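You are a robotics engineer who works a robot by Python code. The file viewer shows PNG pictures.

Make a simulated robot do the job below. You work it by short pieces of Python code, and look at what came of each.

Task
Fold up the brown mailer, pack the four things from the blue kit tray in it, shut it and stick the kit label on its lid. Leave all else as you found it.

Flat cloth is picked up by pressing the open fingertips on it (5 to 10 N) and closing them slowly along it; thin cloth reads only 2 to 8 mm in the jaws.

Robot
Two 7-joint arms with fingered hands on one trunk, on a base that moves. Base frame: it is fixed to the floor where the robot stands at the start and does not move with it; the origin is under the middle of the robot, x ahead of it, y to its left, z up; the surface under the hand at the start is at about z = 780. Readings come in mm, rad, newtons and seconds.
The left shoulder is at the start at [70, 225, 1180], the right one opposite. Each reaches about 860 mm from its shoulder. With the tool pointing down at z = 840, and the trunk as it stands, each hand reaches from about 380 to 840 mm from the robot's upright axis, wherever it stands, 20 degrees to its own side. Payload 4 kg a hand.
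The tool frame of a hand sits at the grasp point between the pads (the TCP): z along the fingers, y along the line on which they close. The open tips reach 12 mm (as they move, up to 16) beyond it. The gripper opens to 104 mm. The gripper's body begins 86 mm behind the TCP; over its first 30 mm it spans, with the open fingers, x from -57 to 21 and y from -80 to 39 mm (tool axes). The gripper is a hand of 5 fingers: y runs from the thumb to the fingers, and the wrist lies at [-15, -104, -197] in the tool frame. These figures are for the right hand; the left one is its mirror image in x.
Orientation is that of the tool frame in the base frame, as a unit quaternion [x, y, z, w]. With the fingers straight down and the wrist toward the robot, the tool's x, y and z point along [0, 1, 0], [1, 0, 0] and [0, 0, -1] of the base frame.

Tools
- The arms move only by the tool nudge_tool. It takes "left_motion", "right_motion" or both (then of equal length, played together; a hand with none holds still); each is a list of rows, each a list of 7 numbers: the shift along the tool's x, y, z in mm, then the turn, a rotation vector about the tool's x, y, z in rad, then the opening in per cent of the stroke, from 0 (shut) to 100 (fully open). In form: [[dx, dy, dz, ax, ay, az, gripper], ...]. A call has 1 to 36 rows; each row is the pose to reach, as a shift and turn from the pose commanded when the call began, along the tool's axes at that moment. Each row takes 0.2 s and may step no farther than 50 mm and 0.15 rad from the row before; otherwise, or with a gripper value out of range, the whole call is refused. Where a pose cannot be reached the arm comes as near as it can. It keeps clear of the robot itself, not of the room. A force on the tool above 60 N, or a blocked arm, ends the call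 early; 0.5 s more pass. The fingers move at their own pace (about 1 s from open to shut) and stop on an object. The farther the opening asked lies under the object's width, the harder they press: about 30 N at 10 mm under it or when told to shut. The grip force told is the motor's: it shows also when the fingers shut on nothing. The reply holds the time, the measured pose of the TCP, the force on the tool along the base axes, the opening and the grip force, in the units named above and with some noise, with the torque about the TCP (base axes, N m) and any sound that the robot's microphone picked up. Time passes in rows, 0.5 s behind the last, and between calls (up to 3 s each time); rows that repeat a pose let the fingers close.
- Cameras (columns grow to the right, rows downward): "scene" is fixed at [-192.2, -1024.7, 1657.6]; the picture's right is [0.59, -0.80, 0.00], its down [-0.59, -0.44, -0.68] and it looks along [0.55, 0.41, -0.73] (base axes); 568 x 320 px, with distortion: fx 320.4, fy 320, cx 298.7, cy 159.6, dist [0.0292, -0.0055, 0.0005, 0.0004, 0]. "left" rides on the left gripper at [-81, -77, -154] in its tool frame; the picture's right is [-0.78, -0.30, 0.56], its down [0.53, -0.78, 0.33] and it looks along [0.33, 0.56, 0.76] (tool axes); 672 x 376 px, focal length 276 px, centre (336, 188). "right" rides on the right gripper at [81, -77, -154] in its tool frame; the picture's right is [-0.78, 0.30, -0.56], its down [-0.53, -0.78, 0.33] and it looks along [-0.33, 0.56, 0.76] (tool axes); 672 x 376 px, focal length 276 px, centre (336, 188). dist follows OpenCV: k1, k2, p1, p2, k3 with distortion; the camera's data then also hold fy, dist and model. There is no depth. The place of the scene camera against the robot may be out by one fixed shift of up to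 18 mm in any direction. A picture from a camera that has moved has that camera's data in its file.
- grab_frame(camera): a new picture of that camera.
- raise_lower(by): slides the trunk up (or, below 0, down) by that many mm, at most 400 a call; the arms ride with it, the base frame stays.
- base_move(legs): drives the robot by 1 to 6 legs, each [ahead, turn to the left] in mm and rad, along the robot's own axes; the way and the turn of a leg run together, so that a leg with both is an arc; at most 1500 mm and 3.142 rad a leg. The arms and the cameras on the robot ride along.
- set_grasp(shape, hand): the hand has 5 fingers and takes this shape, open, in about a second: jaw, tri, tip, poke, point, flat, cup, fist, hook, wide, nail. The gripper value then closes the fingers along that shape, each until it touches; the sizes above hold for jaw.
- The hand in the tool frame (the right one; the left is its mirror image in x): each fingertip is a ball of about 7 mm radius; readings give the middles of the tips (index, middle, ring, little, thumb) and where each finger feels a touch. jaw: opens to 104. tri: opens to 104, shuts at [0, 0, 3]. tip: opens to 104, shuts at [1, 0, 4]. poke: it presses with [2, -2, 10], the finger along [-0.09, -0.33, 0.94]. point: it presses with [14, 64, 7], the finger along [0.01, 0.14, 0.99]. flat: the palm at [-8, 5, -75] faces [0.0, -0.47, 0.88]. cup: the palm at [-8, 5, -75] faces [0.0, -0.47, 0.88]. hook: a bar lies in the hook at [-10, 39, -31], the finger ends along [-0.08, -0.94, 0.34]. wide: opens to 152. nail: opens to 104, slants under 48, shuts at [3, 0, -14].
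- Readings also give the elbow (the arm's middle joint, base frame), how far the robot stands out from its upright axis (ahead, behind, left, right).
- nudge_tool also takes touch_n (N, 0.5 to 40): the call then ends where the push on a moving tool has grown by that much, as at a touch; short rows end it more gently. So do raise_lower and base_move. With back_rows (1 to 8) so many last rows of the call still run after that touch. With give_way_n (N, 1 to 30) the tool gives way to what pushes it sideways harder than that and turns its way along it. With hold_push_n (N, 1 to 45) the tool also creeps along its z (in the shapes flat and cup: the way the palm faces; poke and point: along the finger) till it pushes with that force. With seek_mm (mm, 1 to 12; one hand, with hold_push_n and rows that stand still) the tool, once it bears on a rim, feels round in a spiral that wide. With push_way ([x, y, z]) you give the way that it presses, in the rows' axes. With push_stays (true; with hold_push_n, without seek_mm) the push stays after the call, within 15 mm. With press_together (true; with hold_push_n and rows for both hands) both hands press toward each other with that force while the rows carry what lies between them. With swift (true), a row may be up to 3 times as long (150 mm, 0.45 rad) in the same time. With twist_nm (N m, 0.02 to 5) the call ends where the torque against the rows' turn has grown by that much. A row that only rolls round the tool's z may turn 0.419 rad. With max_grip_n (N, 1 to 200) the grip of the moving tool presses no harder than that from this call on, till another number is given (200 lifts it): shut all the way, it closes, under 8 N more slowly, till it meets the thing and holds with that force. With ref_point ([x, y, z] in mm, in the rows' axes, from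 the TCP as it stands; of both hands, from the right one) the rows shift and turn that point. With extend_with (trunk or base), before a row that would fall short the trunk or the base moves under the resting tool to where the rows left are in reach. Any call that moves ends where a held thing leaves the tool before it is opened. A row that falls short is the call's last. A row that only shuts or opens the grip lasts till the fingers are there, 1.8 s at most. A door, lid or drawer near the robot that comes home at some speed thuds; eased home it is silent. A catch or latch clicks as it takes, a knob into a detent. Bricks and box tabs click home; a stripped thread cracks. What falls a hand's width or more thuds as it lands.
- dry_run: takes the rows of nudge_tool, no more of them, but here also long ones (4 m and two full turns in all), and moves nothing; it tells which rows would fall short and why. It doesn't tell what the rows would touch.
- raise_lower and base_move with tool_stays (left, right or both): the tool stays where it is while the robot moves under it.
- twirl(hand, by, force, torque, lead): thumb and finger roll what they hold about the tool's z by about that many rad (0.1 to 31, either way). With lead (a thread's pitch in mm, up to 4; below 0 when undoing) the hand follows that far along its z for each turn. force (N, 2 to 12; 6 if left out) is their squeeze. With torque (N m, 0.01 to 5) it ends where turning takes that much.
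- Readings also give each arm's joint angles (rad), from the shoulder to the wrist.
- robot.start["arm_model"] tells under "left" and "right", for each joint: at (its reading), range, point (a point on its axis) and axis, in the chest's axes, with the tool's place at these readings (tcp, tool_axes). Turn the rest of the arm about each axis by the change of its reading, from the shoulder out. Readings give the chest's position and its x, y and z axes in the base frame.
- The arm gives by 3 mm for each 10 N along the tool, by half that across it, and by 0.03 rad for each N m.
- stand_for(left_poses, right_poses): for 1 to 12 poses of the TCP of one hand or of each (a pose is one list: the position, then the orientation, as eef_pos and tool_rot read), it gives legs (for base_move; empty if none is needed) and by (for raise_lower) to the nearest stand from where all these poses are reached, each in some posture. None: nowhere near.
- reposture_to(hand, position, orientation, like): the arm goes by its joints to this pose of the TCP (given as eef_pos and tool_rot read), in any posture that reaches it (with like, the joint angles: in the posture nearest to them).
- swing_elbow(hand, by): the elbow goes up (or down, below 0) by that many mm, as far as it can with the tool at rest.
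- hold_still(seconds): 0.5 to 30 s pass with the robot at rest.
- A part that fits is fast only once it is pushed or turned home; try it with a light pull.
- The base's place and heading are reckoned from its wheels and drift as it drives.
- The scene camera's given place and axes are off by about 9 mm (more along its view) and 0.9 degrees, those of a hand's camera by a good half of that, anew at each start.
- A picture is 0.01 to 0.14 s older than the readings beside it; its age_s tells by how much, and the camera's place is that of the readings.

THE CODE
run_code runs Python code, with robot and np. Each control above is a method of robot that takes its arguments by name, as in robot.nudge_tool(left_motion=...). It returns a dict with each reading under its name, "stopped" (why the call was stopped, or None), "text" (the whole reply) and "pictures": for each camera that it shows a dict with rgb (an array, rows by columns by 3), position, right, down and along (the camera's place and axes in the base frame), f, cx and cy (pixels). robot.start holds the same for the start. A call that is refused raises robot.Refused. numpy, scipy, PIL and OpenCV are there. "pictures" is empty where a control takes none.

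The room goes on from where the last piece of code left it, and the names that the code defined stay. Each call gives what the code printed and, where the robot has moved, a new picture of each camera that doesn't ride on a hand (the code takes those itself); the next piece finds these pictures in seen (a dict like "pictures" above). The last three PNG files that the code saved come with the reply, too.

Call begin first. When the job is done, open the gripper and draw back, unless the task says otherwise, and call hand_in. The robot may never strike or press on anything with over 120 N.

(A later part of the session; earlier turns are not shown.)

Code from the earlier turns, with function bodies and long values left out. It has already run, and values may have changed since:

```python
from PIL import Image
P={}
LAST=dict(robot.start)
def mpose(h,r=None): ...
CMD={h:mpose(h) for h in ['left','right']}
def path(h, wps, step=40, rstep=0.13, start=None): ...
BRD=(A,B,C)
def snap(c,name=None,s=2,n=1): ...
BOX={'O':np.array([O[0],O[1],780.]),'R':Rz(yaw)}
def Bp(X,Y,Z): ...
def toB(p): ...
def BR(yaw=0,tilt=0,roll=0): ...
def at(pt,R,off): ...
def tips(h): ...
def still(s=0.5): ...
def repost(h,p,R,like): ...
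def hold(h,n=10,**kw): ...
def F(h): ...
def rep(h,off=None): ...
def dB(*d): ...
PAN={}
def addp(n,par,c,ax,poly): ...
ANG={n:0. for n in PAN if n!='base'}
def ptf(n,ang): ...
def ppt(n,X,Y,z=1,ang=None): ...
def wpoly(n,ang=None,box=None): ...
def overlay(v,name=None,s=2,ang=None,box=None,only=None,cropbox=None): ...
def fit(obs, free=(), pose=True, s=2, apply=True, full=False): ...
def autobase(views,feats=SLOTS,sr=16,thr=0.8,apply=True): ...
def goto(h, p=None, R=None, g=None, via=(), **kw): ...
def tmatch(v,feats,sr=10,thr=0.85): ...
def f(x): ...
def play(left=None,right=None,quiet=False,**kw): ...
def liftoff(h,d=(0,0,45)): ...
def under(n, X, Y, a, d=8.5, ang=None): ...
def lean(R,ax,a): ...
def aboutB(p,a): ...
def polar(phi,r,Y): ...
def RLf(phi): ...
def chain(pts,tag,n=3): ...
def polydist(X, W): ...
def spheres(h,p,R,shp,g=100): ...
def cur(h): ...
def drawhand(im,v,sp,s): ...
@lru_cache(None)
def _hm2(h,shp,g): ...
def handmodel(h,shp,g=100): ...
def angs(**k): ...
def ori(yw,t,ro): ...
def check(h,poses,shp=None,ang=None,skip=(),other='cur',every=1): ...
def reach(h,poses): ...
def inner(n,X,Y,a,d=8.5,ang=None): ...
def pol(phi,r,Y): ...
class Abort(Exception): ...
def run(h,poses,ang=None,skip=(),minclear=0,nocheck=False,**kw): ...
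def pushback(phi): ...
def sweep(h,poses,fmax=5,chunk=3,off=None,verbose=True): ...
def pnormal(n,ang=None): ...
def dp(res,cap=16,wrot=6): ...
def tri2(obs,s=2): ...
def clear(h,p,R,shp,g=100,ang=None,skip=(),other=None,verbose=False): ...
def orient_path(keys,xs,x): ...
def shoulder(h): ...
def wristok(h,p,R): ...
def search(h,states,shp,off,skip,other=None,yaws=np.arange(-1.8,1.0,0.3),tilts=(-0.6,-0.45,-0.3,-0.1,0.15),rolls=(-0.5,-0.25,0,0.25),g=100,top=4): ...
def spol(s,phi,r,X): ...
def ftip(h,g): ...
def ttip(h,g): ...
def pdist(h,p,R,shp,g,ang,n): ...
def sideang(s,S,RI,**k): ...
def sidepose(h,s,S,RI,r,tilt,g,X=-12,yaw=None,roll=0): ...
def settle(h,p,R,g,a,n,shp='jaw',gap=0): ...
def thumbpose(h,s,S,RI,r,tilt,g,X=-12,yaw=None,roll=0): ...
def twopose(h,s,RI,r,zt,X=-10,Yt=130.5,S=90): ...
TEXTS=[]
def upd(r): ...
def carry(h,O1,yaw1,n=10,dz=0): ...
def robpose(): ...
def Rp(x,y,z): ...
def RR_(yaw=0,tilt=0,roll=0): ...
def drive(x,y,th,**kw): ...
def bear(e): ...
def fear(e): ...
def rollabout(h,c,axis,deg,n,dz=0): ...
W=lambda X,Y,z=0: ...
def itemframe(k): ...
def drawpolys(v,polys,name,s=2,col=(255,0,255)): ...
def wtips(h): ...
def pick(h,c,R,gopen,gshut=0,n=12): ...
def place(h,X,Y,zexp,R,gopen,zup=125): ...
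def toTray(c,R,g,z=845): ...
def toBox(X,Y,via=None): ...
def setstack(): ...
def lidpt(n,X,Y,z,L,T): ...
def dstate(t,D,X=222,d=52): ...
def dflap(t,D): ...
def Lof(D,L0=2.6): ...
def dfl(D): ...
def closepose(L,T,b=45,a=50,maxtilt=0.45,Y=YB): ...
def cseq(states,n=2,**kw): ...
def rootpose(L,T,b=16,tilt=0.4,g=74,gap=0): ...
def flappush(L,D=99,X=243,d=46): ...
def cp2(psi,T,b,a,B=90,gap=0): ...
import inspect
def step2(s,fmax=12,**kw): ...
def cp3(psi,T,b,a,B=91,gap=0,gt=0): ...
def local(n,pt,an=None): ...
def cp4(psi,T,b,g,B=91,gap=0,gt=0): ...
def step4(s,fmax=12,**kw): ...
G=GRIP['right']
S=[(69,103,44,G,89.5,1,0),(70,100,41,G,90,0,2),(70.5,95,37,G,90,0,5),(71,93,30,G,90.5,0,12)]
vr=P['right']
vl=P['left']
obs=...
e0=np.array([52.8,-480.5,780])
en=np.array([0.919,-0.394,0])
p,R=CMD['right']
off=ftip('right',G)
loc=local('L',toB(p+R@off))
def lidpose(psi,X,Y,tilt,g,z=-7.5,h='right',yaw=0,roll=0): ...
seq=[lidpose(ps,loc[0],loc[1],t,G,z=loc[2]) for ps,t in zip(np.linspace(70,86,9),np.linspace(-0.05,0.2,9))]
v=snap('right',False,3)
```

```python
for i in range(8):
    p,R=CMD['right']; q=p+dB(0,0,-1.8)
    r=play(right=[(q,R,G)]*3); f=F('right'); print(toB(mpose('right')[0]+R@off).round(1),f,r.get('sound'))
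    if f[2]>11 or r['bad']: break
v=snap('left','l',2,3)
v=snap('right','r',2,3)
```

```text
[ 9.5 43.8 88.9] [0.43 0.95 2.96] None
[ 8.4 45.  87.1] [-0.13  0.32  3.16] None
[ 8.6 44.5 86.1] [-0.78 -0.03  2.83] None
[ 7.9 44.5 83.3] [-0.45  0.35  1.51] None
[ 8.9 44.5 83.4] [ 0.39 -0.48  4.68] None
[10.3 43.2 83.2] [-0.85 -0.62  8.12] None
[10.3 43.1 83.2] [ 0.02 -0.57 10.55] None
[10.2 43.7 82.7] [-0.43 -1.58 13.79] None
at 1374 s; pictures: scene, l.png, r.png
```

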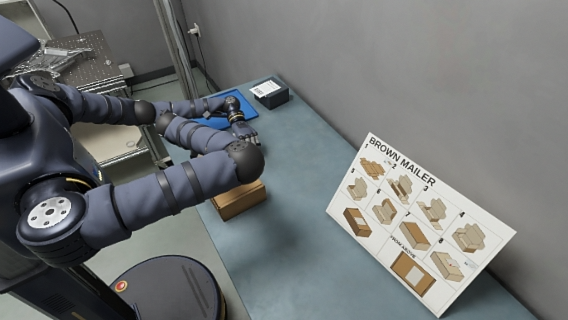

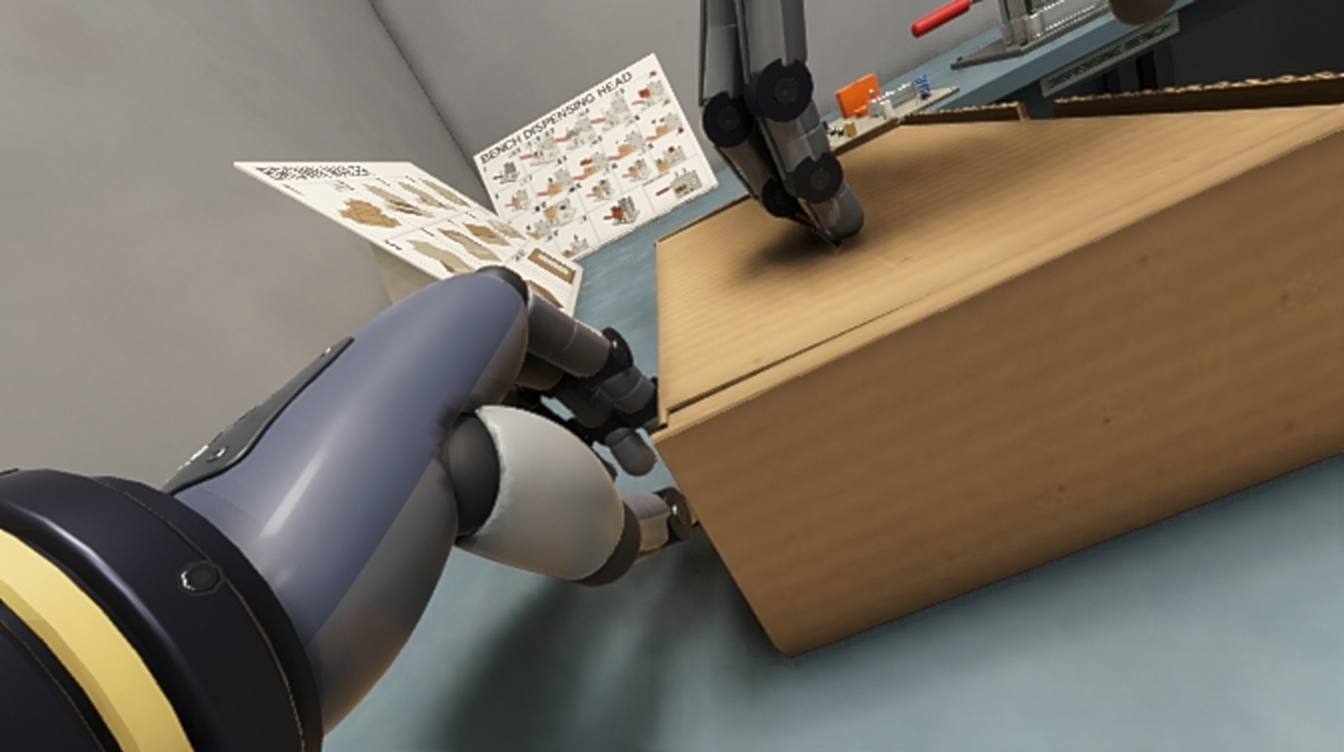

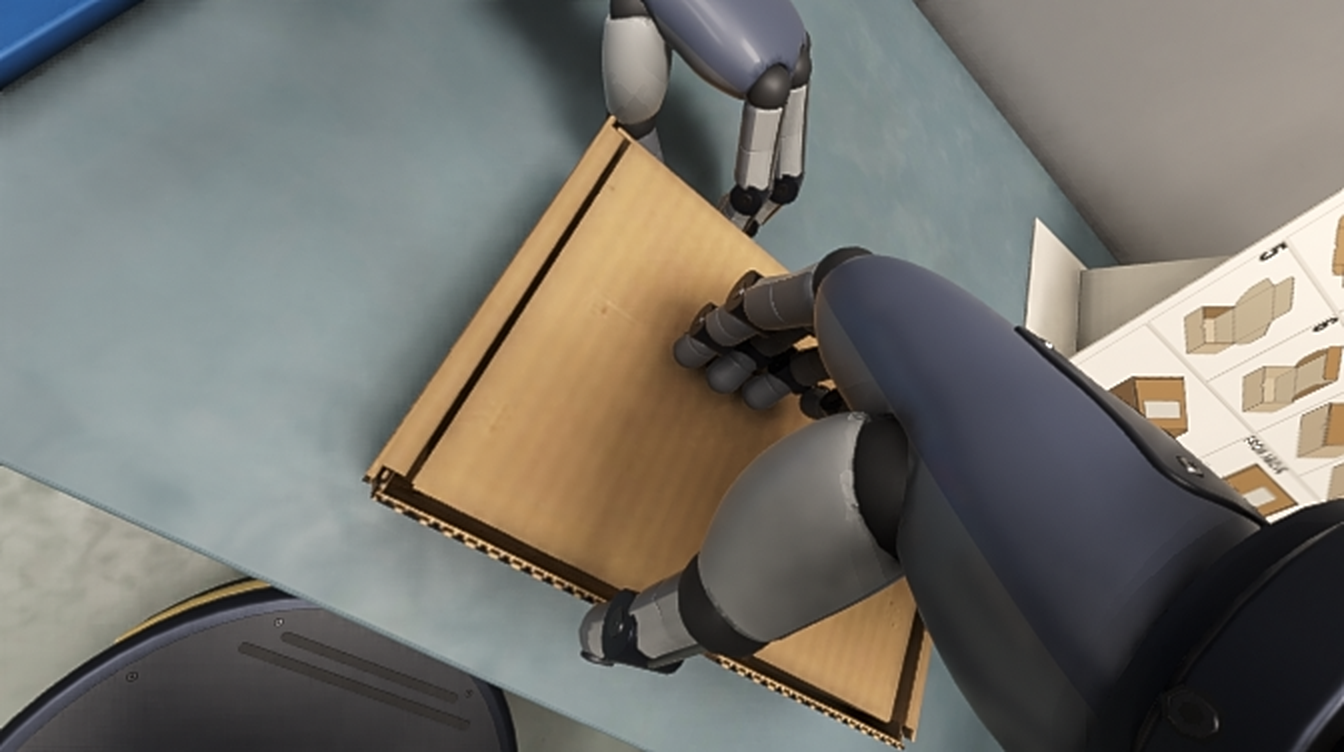

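```python
print([l for t in TEXTS[-14:] for l in t.split('\n') if 'sound' in l.lower() or 'click' in l.lower() or 'heard' in l.lower()])
for dz in [3,3,3,3,8]:
    p,R=CMD['right']; q=p+dB(0,0,dz)
    r=play(right=[(q,R,G)]*3); f=F('right'); print(toB(mpose('right')[0]+R@off).round(1),f,LAST.get('right_touch'))
still(1.5)
v=snap('left','l',2,3)
v=snap('right','r',2,3)
```

```text
[]
[ 7.6 44.2 82.2] [-1.51 -1.4   9.01] [None, [-7.5, 50.9, 12.2], None, None, None]
[ 7.4 43.1 84.8] [-2.07 -1.23  6.7 ] [None, [-8.5, 51.9, 12.2], None, None, None]
[ 9.1 44.8 83.7] [-0.5  -0.24  1.09] None
[ 8.5 45.7 87. ] [-0.31 -0.06  0.06] None
[ 7.6 45.7 94.6] [-0.39 -0.17  0.84] None
at 1380 s; pictures: scene, l.png, r.png
```

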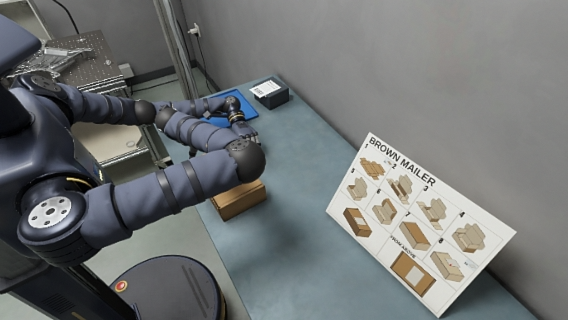

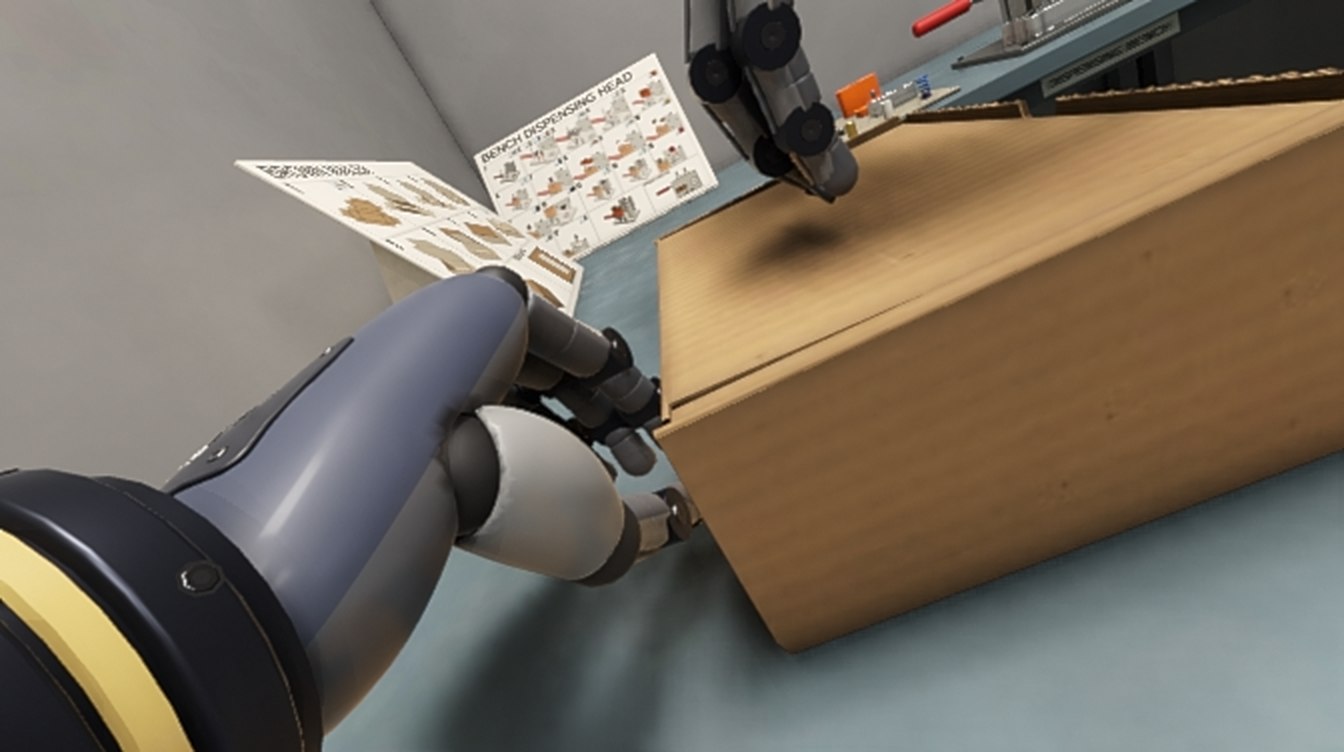

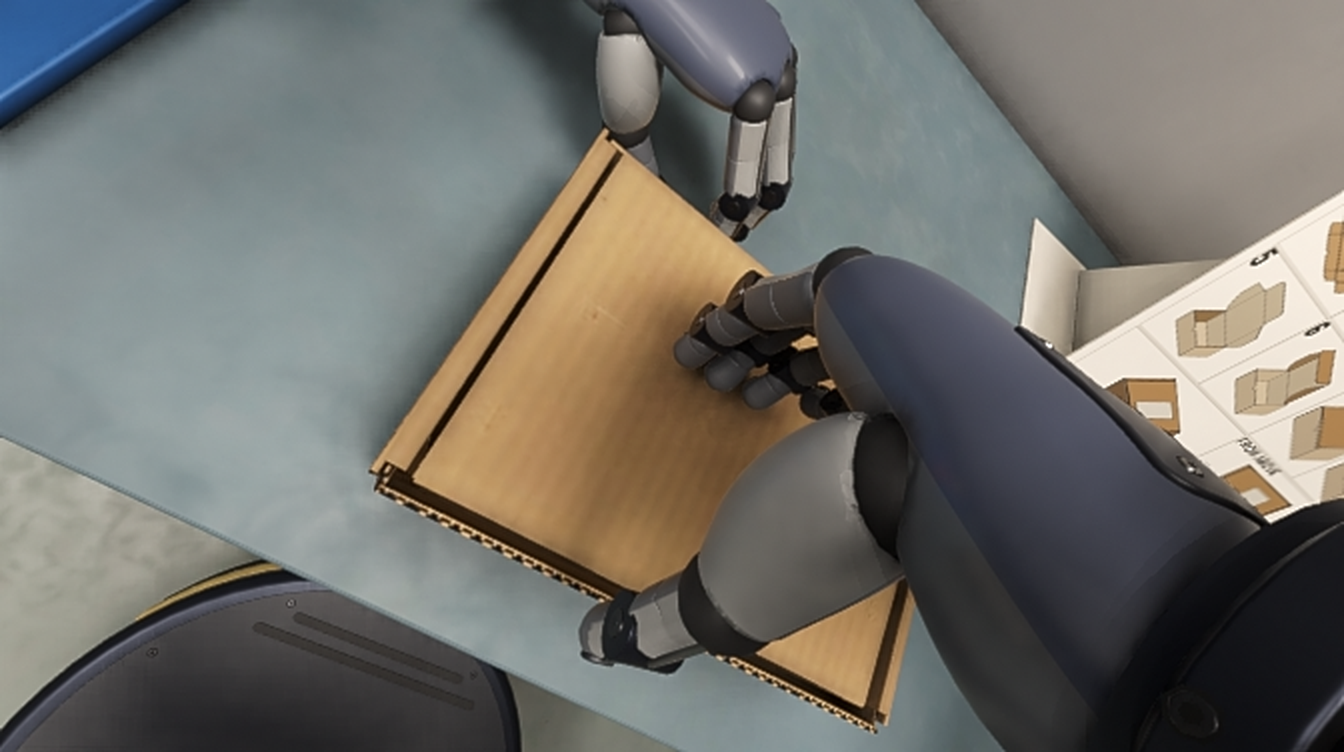

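```python
ANG.update(L=90,T=85,Dl=90,Dr=90)
vr=P['right']; vl=P['left']
obs=[(vl,'Sl',77.5,195.5,655,432),(vl,'base',77.5,120.5,792,652),(vr,'Sl',77.5,195.5,606,130),(vr,'Sl',-77.5,195.5,371,471),(vr,'Sr',-77.5,-195.5,886,724),(vr,'L',303.5,110,412,481),(vr,'L',303.5,-110,866,705),
     (vr,'F',(-153,117),(-153,-117),500,545),(vr,'F',(-153,117),(-153,-117),800,695),(vl,'L',(303.5,110),(303.5,-110),1200,108)]
fit(obs,free=('L','F'))
overlay(vr,'r'); overlay(vl,'l')
print(tips('left'))
R=BR(0,-0.35); ot=ttip('right',G)
W=[(CMD['right'][0]+dB(-12,0,20),CMD['right'][1],G),(at(Bp(-104,45,95),R,ot),R,G),(at(Bp(-104,45,66),R,ot),R,G)]
PP=path('right',W)
print(check('right',PP),reach('right',PP),wristok('right',*W[-1][:2]))
print(clear('right',at(Bp(-85,45,66),R,ot),R,'jaw',G,verbose=True)[:4])
```

```text
d [-1.68  0.85 -0.93  0.    0.   -0.  ] yaw -20.4 {'L': np.float64(89.7), 'F': np.float64(86.5)} res [ 4.98  2.92  0.15  1.76  0.76  2.83  3.84 -2.05 -1.51 -0.12  1.09 -2.22 -0.59  1.79 -0.1   0.13  0.27]
[[ 94.11  49.58  37.  ]
 [109.52  47.91  32.97]
 [126.62  46.43  31.44]
 [145.34  50.93  39.81]
 [ 99.37  69.63  21.18]]
(13, 6, ('F', 13, 'ttip')) every row is in reach 87.93060176028672
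[('F', -6, 'ttip'), ('T', 0, 'ttip'), ('L', 3, 'ttip'), ('stack', 50, 'tip')]
at 1380 s; pictures: scene, r.png, l.png
```

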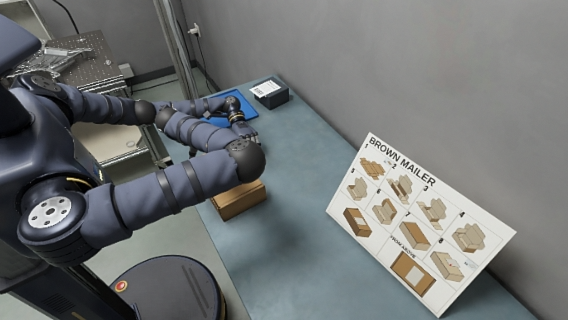

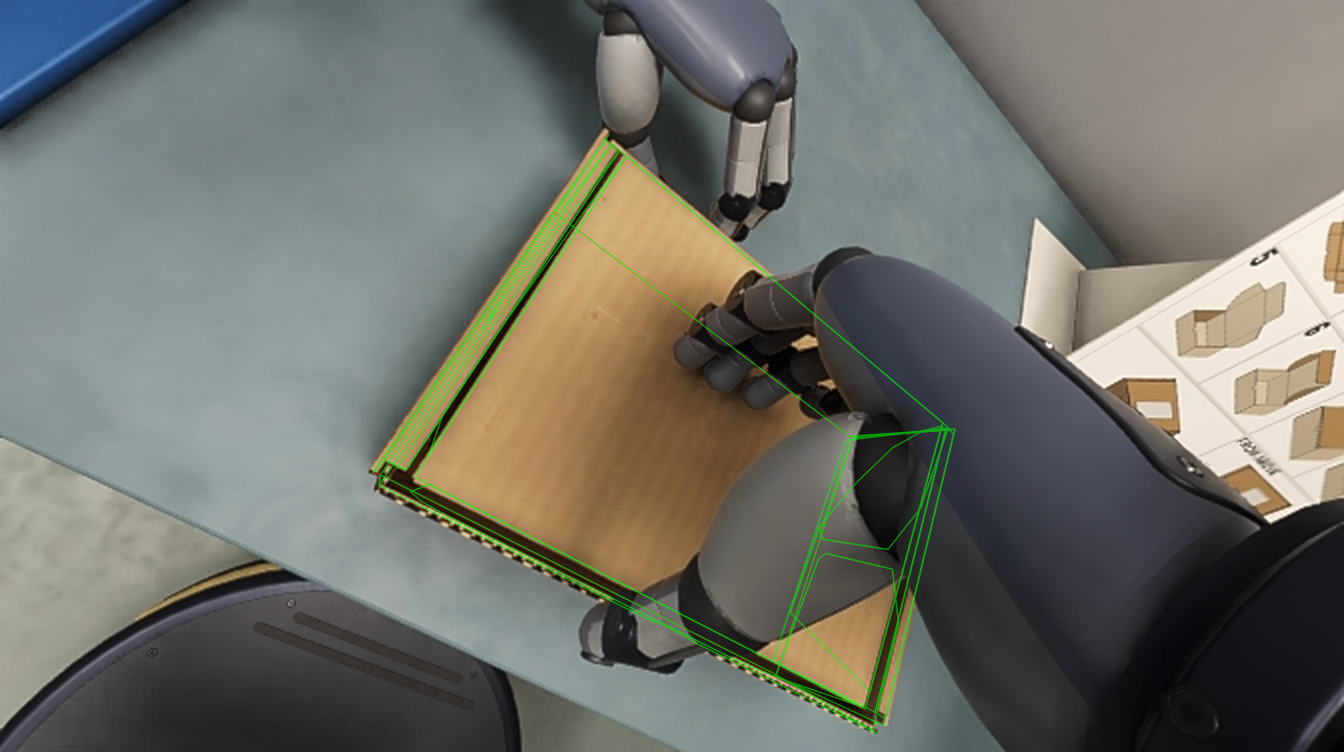

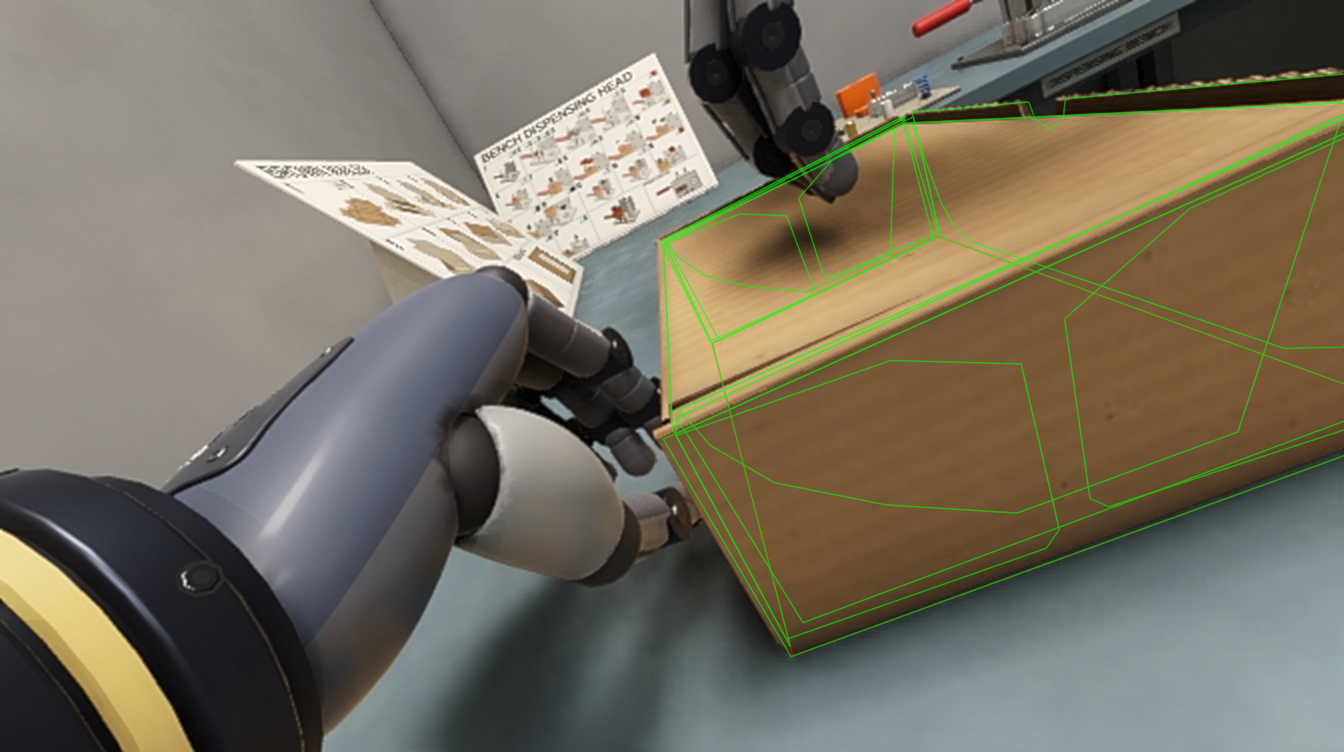

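```python
R=BR(0,-0.45); ot=ttip('right',G)
W=[(CMD['right'][0]+dB(-12,0,20),CMD['right'][1],G),(at(Bp(-104,49,95),R,ot),R,G),(at(Bp(-104,49,53),R,ot),R,G)]
PP=path('right',W,step=15)
print(check('right',PP),wristok('right',*W[-1][:2]),clear('right',at(Bp(-85,49,53),R,ot),R,'jaw',G,verbose=True)[:4])
run('right',PP,minclear=5)
for i in range(16):
    p,R=CMD['right']; q=p+dB(4 if i<5 else 2,0,0)
    r=play(right=[(q,R,G)]*3); f=F('right'); print(tips('right')[4].round(1),f,F('left'))
    if f[0]<-5 or r['bad']: break
v=snap('left','l',2,3)
v=snap('right','r',2,3)
```

```text
(13, 8, ('F', 13, 'ttip')) 97.40348690308974 [('F', -5, 'ttip'), ('T', -1, 'ttip'), ('L', 9, 'ttip'), ('base', 44, 'ttip')]
[-99.2  49.8  52.2] [ 0.17  0.19 -0.09] [0.28 0.13 0.23]
[-95.4  48.8  52.1] [ 0.14 -0.18 -0.54] [-0.3  -0.02  0.39]
[-91.9  47.9  52.2] [-0.09  0.17  0.3 ] [-0.19 -0.03 -0.11]
[-88.   49.7  52. ] [-0.45 -0.23  0.31] [-0.05  0.07 -0.11]
[-83.   48.5  51.9] [-0.51 -0.24 -0.03] [ 0.23 -0.33  0.29]
[-83.4  49.1  52.1] [-1.08  0.67  0.74] [-0.3  -0.28  0.27]
[-80.5  49.5  51.8] [-0.78  0.2  -0.39] [ 0.27 -0.06  0.11]
[-78.9  49.9  51.6] [-1.58  0.63 -0.19] [ 0.85 -0.27  0.06]
[-79.7  49.4  50.7] [-2.95 -0.05  0.19] [ 2.61 -0.44  0.12]
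[-77.2  49.2  51.5] [-3.77 -0.14  0.72] [ 3.4  -0.77 -0.5 ]
[-74.2  48.9  52.4] [-4.39  0.3  -0.07] [ 3.52 -0.75 -0.06]
[-73.9  49.7  53.9] [-5.6   0.48 -0.12] [ 5.29 -0.71 -0.45]
at 1393 s; pictures: scene, l.png, r.png
```

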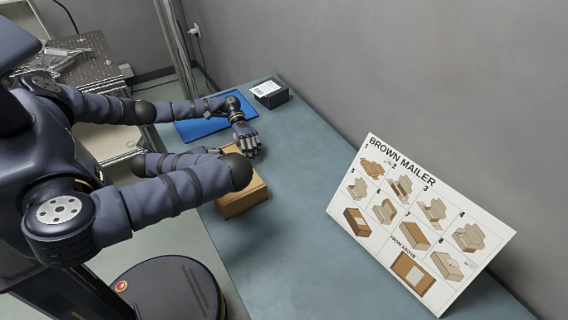

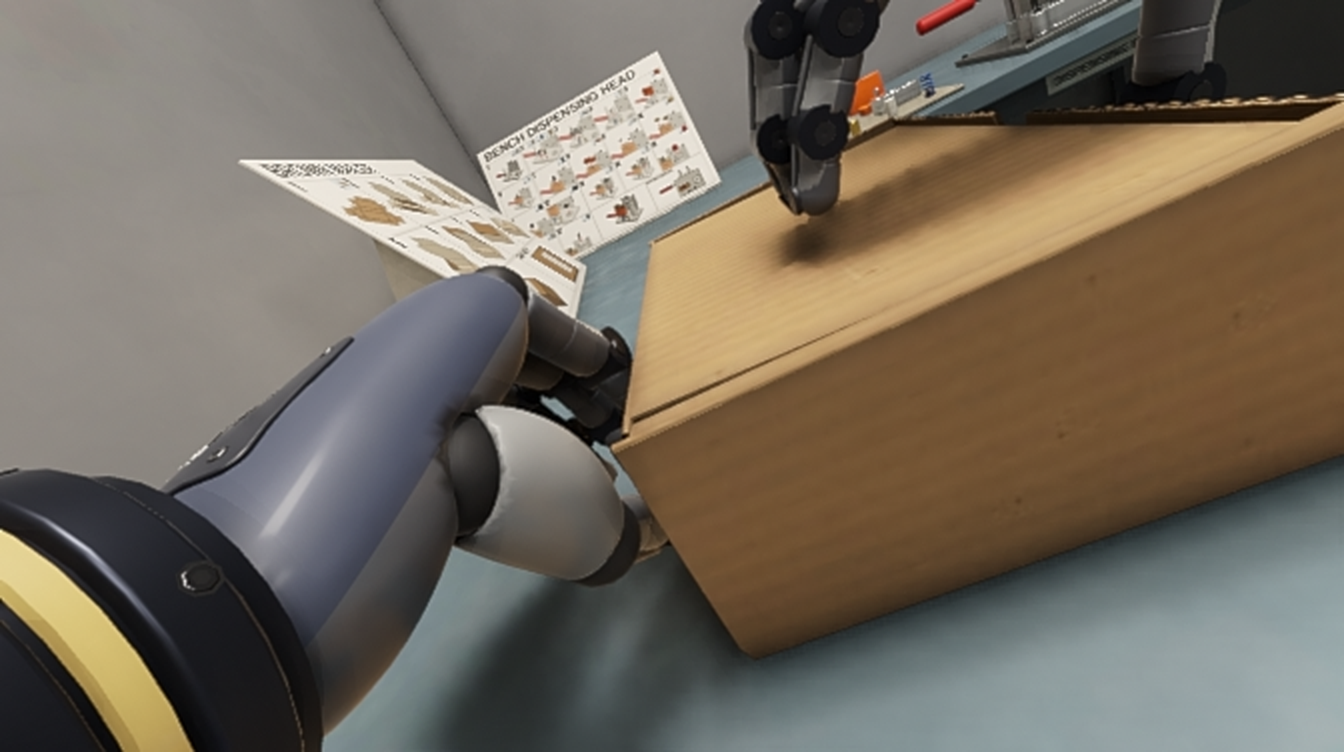

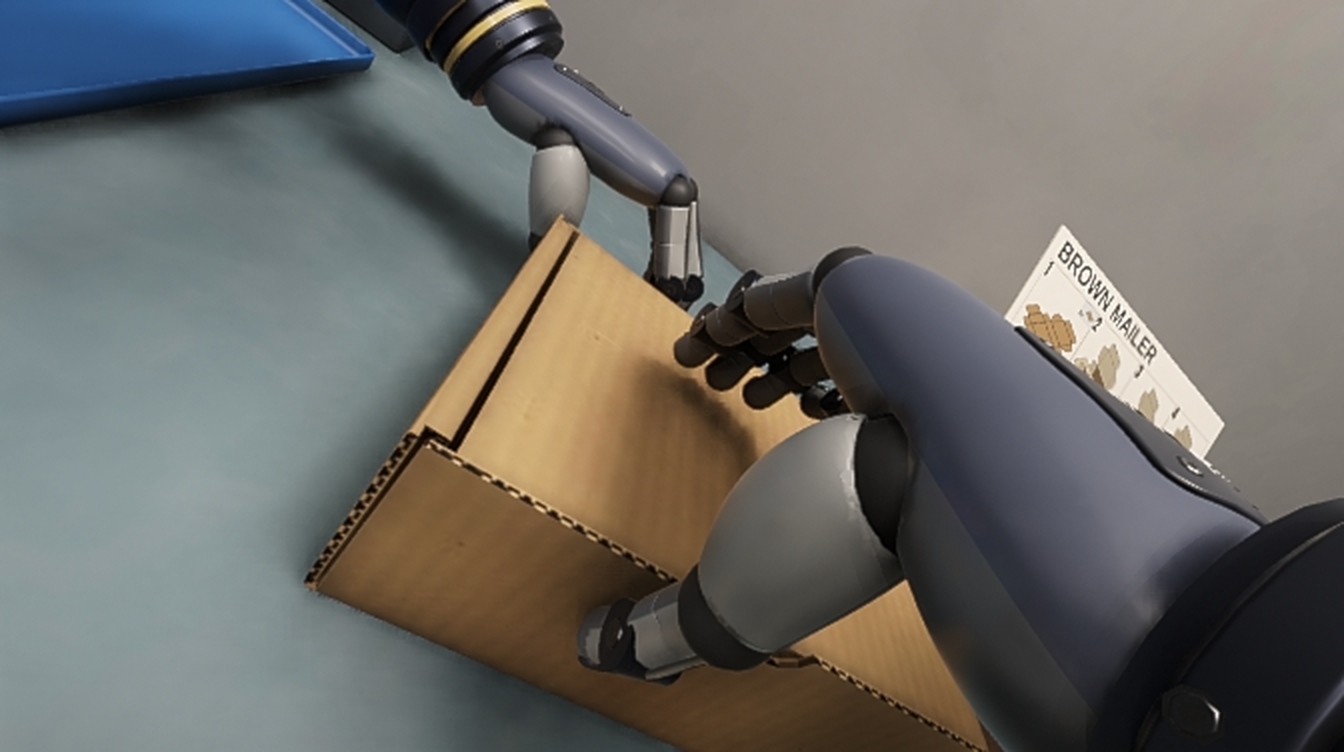

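```python
p,R=CMD['right']
play(right=path('right',[(p+dB(-25,0,0),R,G)],step=4))
v=snap('left','l',2,3)
p,R=CMD['right']
R2=BR(0,0.25)
W=[(p+dB(0,0,45),R,G),(Bp(-25,15,160),R2,G)]
run('right',path('right',W,step=25),minclear=3)
v=snap('right','r',2,3)
```

```text
at 1397 s; pictures: scene, l.png, r.png
```

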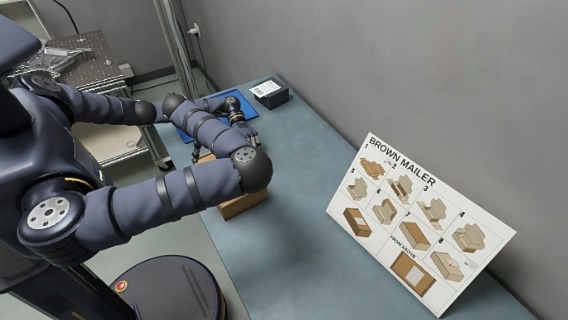

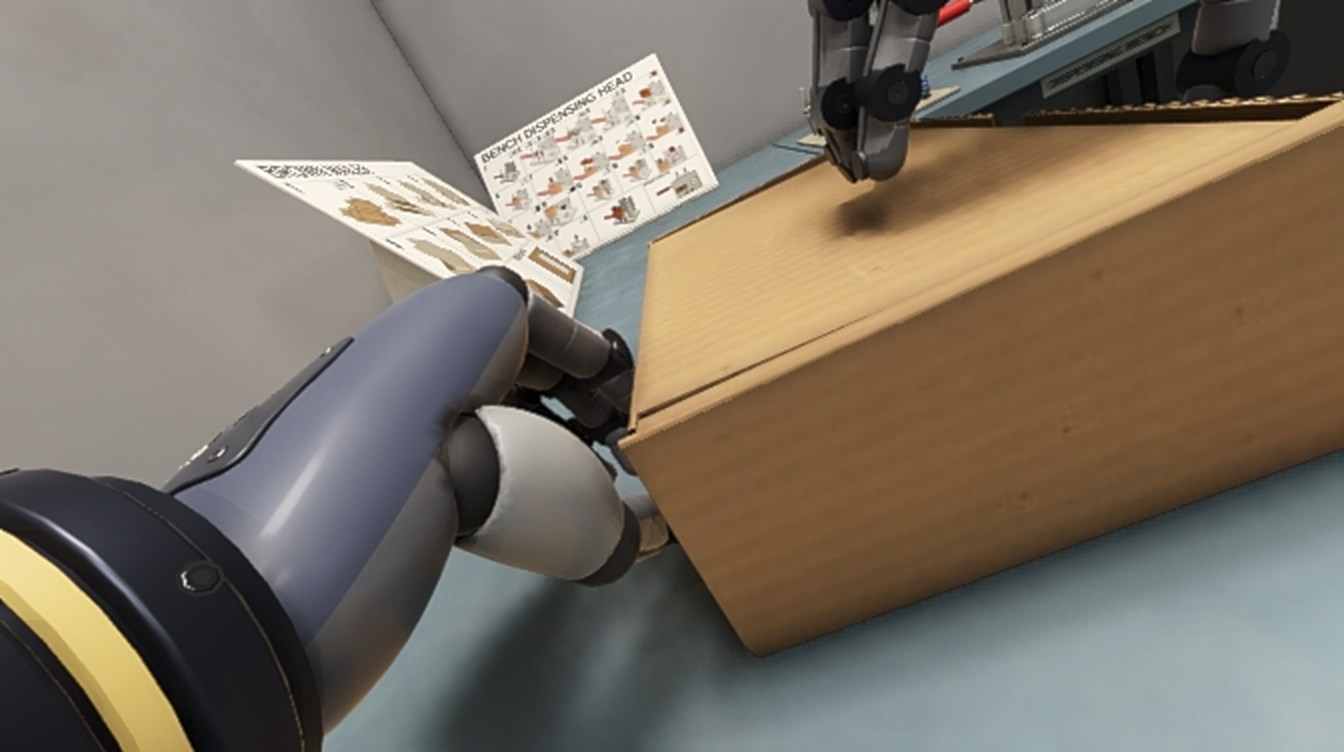

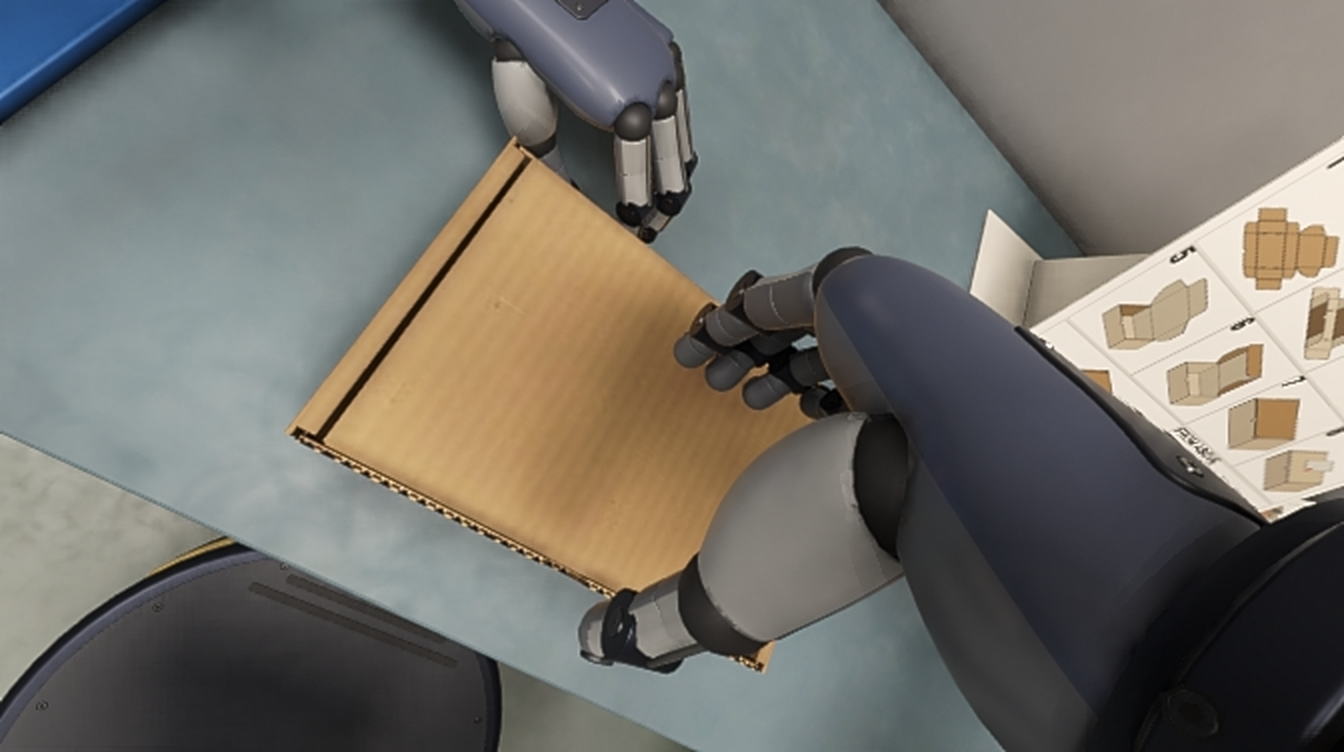

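```python
ANG.update(F=90,T=90)
p,R=CMD['left']
run('left',path('left',[(p+dB(18,0,0),R,None),(p+dB(22,110,15),R,None),(p+dB(10,130,150),R,None)],step=25),nocheck=True)
print(type(BRD), getattr(BRD,'shape',None))
Image.fromarray(BRD).save('brd.png') if isinstance(BRD,np.ndarray) else BRD.save('brd.png')
print(robpose(),LAST['left_joint angles'],LAST['right_joint angles'])
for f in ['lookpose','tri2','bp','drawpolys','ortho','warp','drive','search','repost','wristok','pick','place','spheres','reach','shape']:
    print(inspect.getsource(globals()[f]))
```

```text
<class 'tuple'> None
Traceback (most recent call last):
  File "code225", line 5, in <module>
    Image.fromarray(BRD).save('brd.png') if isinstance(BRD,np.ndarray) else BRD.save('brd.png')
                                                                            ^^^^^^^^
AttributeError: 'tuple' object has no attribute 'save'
at 1399 s; pictures: scene
```

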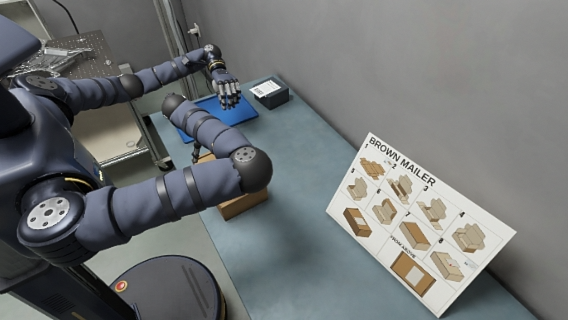

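```python
print([ (type(b),getattr(b,'shape',None)) for b in BRD])
import os; print(sorted(os.listdir('.')))
print(robpose(),LAST['left_joint angles'],LAST['right_joint angles'])
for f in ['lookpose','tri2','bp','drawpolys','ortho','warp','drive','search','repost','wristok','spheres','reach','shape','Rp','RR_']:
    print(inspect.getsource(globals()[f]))
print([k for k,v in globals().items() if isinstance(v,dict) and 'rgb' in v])
```

```text
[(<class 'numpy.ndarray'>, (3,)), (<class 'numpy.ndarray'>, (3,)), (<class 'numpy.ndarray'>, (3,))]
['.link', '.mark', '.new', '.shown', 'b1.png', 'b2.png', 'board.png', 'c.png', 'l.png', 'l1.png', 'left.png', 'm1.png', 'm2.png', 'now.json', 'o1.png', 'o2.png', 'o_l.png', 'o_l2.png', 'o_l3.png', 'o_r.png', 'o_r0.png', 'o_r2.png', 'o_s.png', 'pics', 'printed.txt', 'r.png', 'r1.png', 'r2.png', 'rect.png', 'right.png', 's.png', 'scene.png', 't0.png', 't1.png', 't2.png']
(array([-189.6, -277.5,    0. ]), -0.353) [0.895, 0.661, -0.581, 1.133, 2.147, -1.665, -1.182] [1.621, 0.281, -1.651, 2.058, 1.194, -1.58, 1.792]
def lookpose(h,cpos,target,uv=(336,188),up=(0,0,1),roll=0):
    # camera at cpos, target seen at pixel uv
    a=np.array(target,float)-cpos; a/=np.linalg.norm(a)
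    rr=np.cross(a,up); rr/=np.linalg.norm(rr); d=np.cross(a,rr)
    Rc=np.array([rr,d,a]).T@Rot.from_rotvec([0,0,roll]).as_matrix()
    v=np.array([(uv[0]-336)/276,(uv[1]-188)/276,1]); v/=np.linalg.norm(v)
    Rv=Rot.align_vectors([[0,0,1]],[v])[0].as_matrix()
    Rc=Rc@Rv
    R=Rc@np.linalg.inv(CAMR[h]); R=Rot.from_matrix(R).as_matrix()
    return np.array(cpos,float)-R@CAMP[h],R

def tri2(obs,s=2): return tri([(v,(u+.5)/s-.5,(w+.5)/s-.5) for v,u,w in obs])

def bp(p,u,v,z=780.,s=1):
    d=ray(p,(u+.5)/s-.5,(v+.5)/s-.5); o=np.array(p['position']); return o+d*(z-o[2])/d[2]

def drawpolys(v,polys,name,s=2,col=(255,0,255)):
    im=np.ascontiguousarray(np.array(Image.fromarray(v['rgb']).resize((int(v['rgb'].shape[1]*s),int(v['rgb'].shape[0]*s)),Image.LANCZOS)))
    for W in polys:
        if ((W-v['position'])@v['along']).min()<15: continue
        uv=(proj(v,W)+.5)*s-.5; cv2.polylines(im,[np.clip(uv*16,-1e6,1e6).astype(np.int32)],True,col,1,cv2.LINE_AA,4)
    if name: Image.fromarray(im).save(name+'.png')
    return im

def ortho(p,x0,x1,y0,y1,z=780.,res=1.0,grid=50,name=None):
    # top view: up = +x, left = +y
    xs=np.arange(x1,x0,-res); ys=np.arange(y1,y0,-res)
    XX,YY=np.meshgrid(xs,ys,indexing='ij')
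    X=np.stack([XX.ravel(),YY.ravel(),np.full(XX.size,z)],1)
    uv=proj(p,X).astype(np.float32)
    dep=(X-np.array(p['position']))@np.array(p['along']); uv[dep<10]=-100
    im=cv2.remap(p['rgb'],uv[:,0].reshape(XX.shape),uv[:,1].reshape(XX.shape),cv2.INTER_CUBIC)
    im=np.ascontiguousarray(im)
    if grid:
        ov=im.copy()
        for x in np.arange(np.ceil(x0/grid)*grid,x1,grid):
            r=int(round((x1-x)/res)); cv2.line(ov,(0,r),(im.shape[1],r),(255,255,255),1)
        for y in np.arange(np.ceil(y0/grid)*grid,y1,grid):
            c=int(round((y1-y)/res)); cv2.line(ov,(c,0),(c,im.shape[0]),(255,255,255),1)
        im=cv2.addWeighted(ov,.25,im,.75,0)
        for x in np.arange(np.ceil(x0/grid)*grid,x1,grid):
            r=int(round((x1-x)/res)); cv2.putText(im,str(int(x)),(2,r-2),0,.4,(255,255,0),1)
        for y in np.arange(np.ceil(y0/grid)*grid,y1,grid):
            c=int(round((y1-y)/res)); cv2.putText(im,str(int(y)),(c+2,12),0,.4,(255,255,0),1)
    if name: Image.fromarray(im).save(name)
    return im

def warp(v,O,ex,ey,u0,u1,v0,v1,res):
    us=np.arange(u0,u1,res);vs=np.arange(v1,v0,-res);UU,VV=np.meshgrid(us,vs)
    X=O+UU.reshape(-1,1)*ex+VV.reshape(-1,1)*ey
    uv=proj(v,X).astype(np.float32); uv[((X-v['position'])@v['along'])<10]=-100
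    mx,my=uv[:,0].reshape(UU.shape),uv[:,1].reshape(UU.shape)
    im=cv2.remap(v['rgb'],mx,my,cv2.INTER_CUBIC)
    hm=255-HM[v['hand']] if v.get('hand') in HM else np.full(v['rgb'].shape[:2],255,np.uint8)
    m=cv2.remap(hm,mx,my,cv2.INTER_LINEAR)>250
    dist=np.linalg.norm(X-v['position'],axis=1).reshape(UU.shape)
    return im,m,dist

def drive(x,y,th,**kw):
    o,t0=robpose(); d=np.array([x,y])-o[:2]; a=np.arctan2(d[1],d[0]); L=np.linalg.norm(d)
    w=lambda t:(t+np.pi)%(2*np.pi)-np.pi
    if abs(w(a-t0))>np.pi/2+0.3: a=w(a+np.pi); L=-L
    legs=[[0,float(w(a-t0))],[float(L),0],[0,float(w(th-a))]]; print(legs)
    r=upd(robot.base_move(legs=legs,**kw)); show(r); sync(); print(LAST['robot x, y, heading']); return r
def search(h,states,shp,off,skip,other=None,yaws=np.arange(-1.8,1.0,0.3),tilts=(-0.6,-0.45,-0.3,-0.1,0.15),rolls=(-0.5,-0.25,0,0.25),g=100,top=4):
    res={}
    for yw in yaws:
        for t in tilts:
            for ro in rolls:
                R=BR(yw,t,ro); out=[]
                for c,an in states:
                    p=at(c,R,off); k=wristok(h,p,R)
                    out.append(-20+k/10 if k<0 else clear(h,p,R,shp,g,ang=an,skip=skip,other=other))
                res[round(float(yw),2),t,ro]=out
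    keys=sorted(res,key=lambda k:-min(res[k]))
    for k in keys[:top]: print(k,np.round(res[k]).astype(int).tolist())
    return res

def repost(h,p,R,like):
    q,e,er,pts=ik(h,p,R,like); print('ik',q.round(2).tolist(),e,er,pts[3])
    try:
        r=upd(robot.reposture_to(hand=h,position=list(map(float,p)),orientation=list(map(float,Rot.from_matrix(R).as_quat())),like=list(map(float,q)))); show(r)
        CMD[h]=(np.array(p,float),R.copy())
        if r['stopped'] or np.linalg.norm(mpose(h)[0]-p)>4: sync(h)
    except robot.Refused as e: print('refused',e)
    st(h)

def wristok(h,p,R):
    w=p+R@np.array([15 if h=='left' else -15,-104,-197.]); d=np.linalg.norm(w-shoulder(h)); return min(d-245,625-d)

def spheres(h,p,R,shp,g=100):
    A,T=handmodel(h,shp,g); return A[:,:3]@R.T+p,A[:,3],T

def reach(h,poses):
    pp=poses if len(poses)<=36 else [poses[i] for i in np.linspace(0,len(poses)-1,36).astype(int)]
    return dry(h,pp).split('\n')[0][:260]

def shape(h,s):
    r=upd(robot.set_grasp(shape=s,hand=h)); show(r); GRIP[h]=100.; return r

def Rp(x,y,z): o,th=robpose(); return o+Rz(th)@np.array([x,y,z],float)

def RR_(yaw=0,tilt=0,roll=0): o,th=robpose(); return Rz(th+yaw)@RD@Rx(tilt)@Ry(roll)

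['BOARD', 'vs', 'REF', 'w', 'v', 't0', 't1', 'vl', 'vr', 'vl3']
at 1399 s; pictures: none, as the robot has not moved
```

View /dev/null

```text
Cannot view /dev/null: it is not a regular file (a FIFO, device or socket).
```

```python
for n in ['board','b1','b2']:
    im=Image.open(n+'.png'); print(im.size); im.copy().save(n+'_c.png')
```

```text
(1075, 1000)
(1140, 1200)
(1050, 1200)
at 1399 s; pictures: board_c.png, b1_c.png, b2_c.png
```

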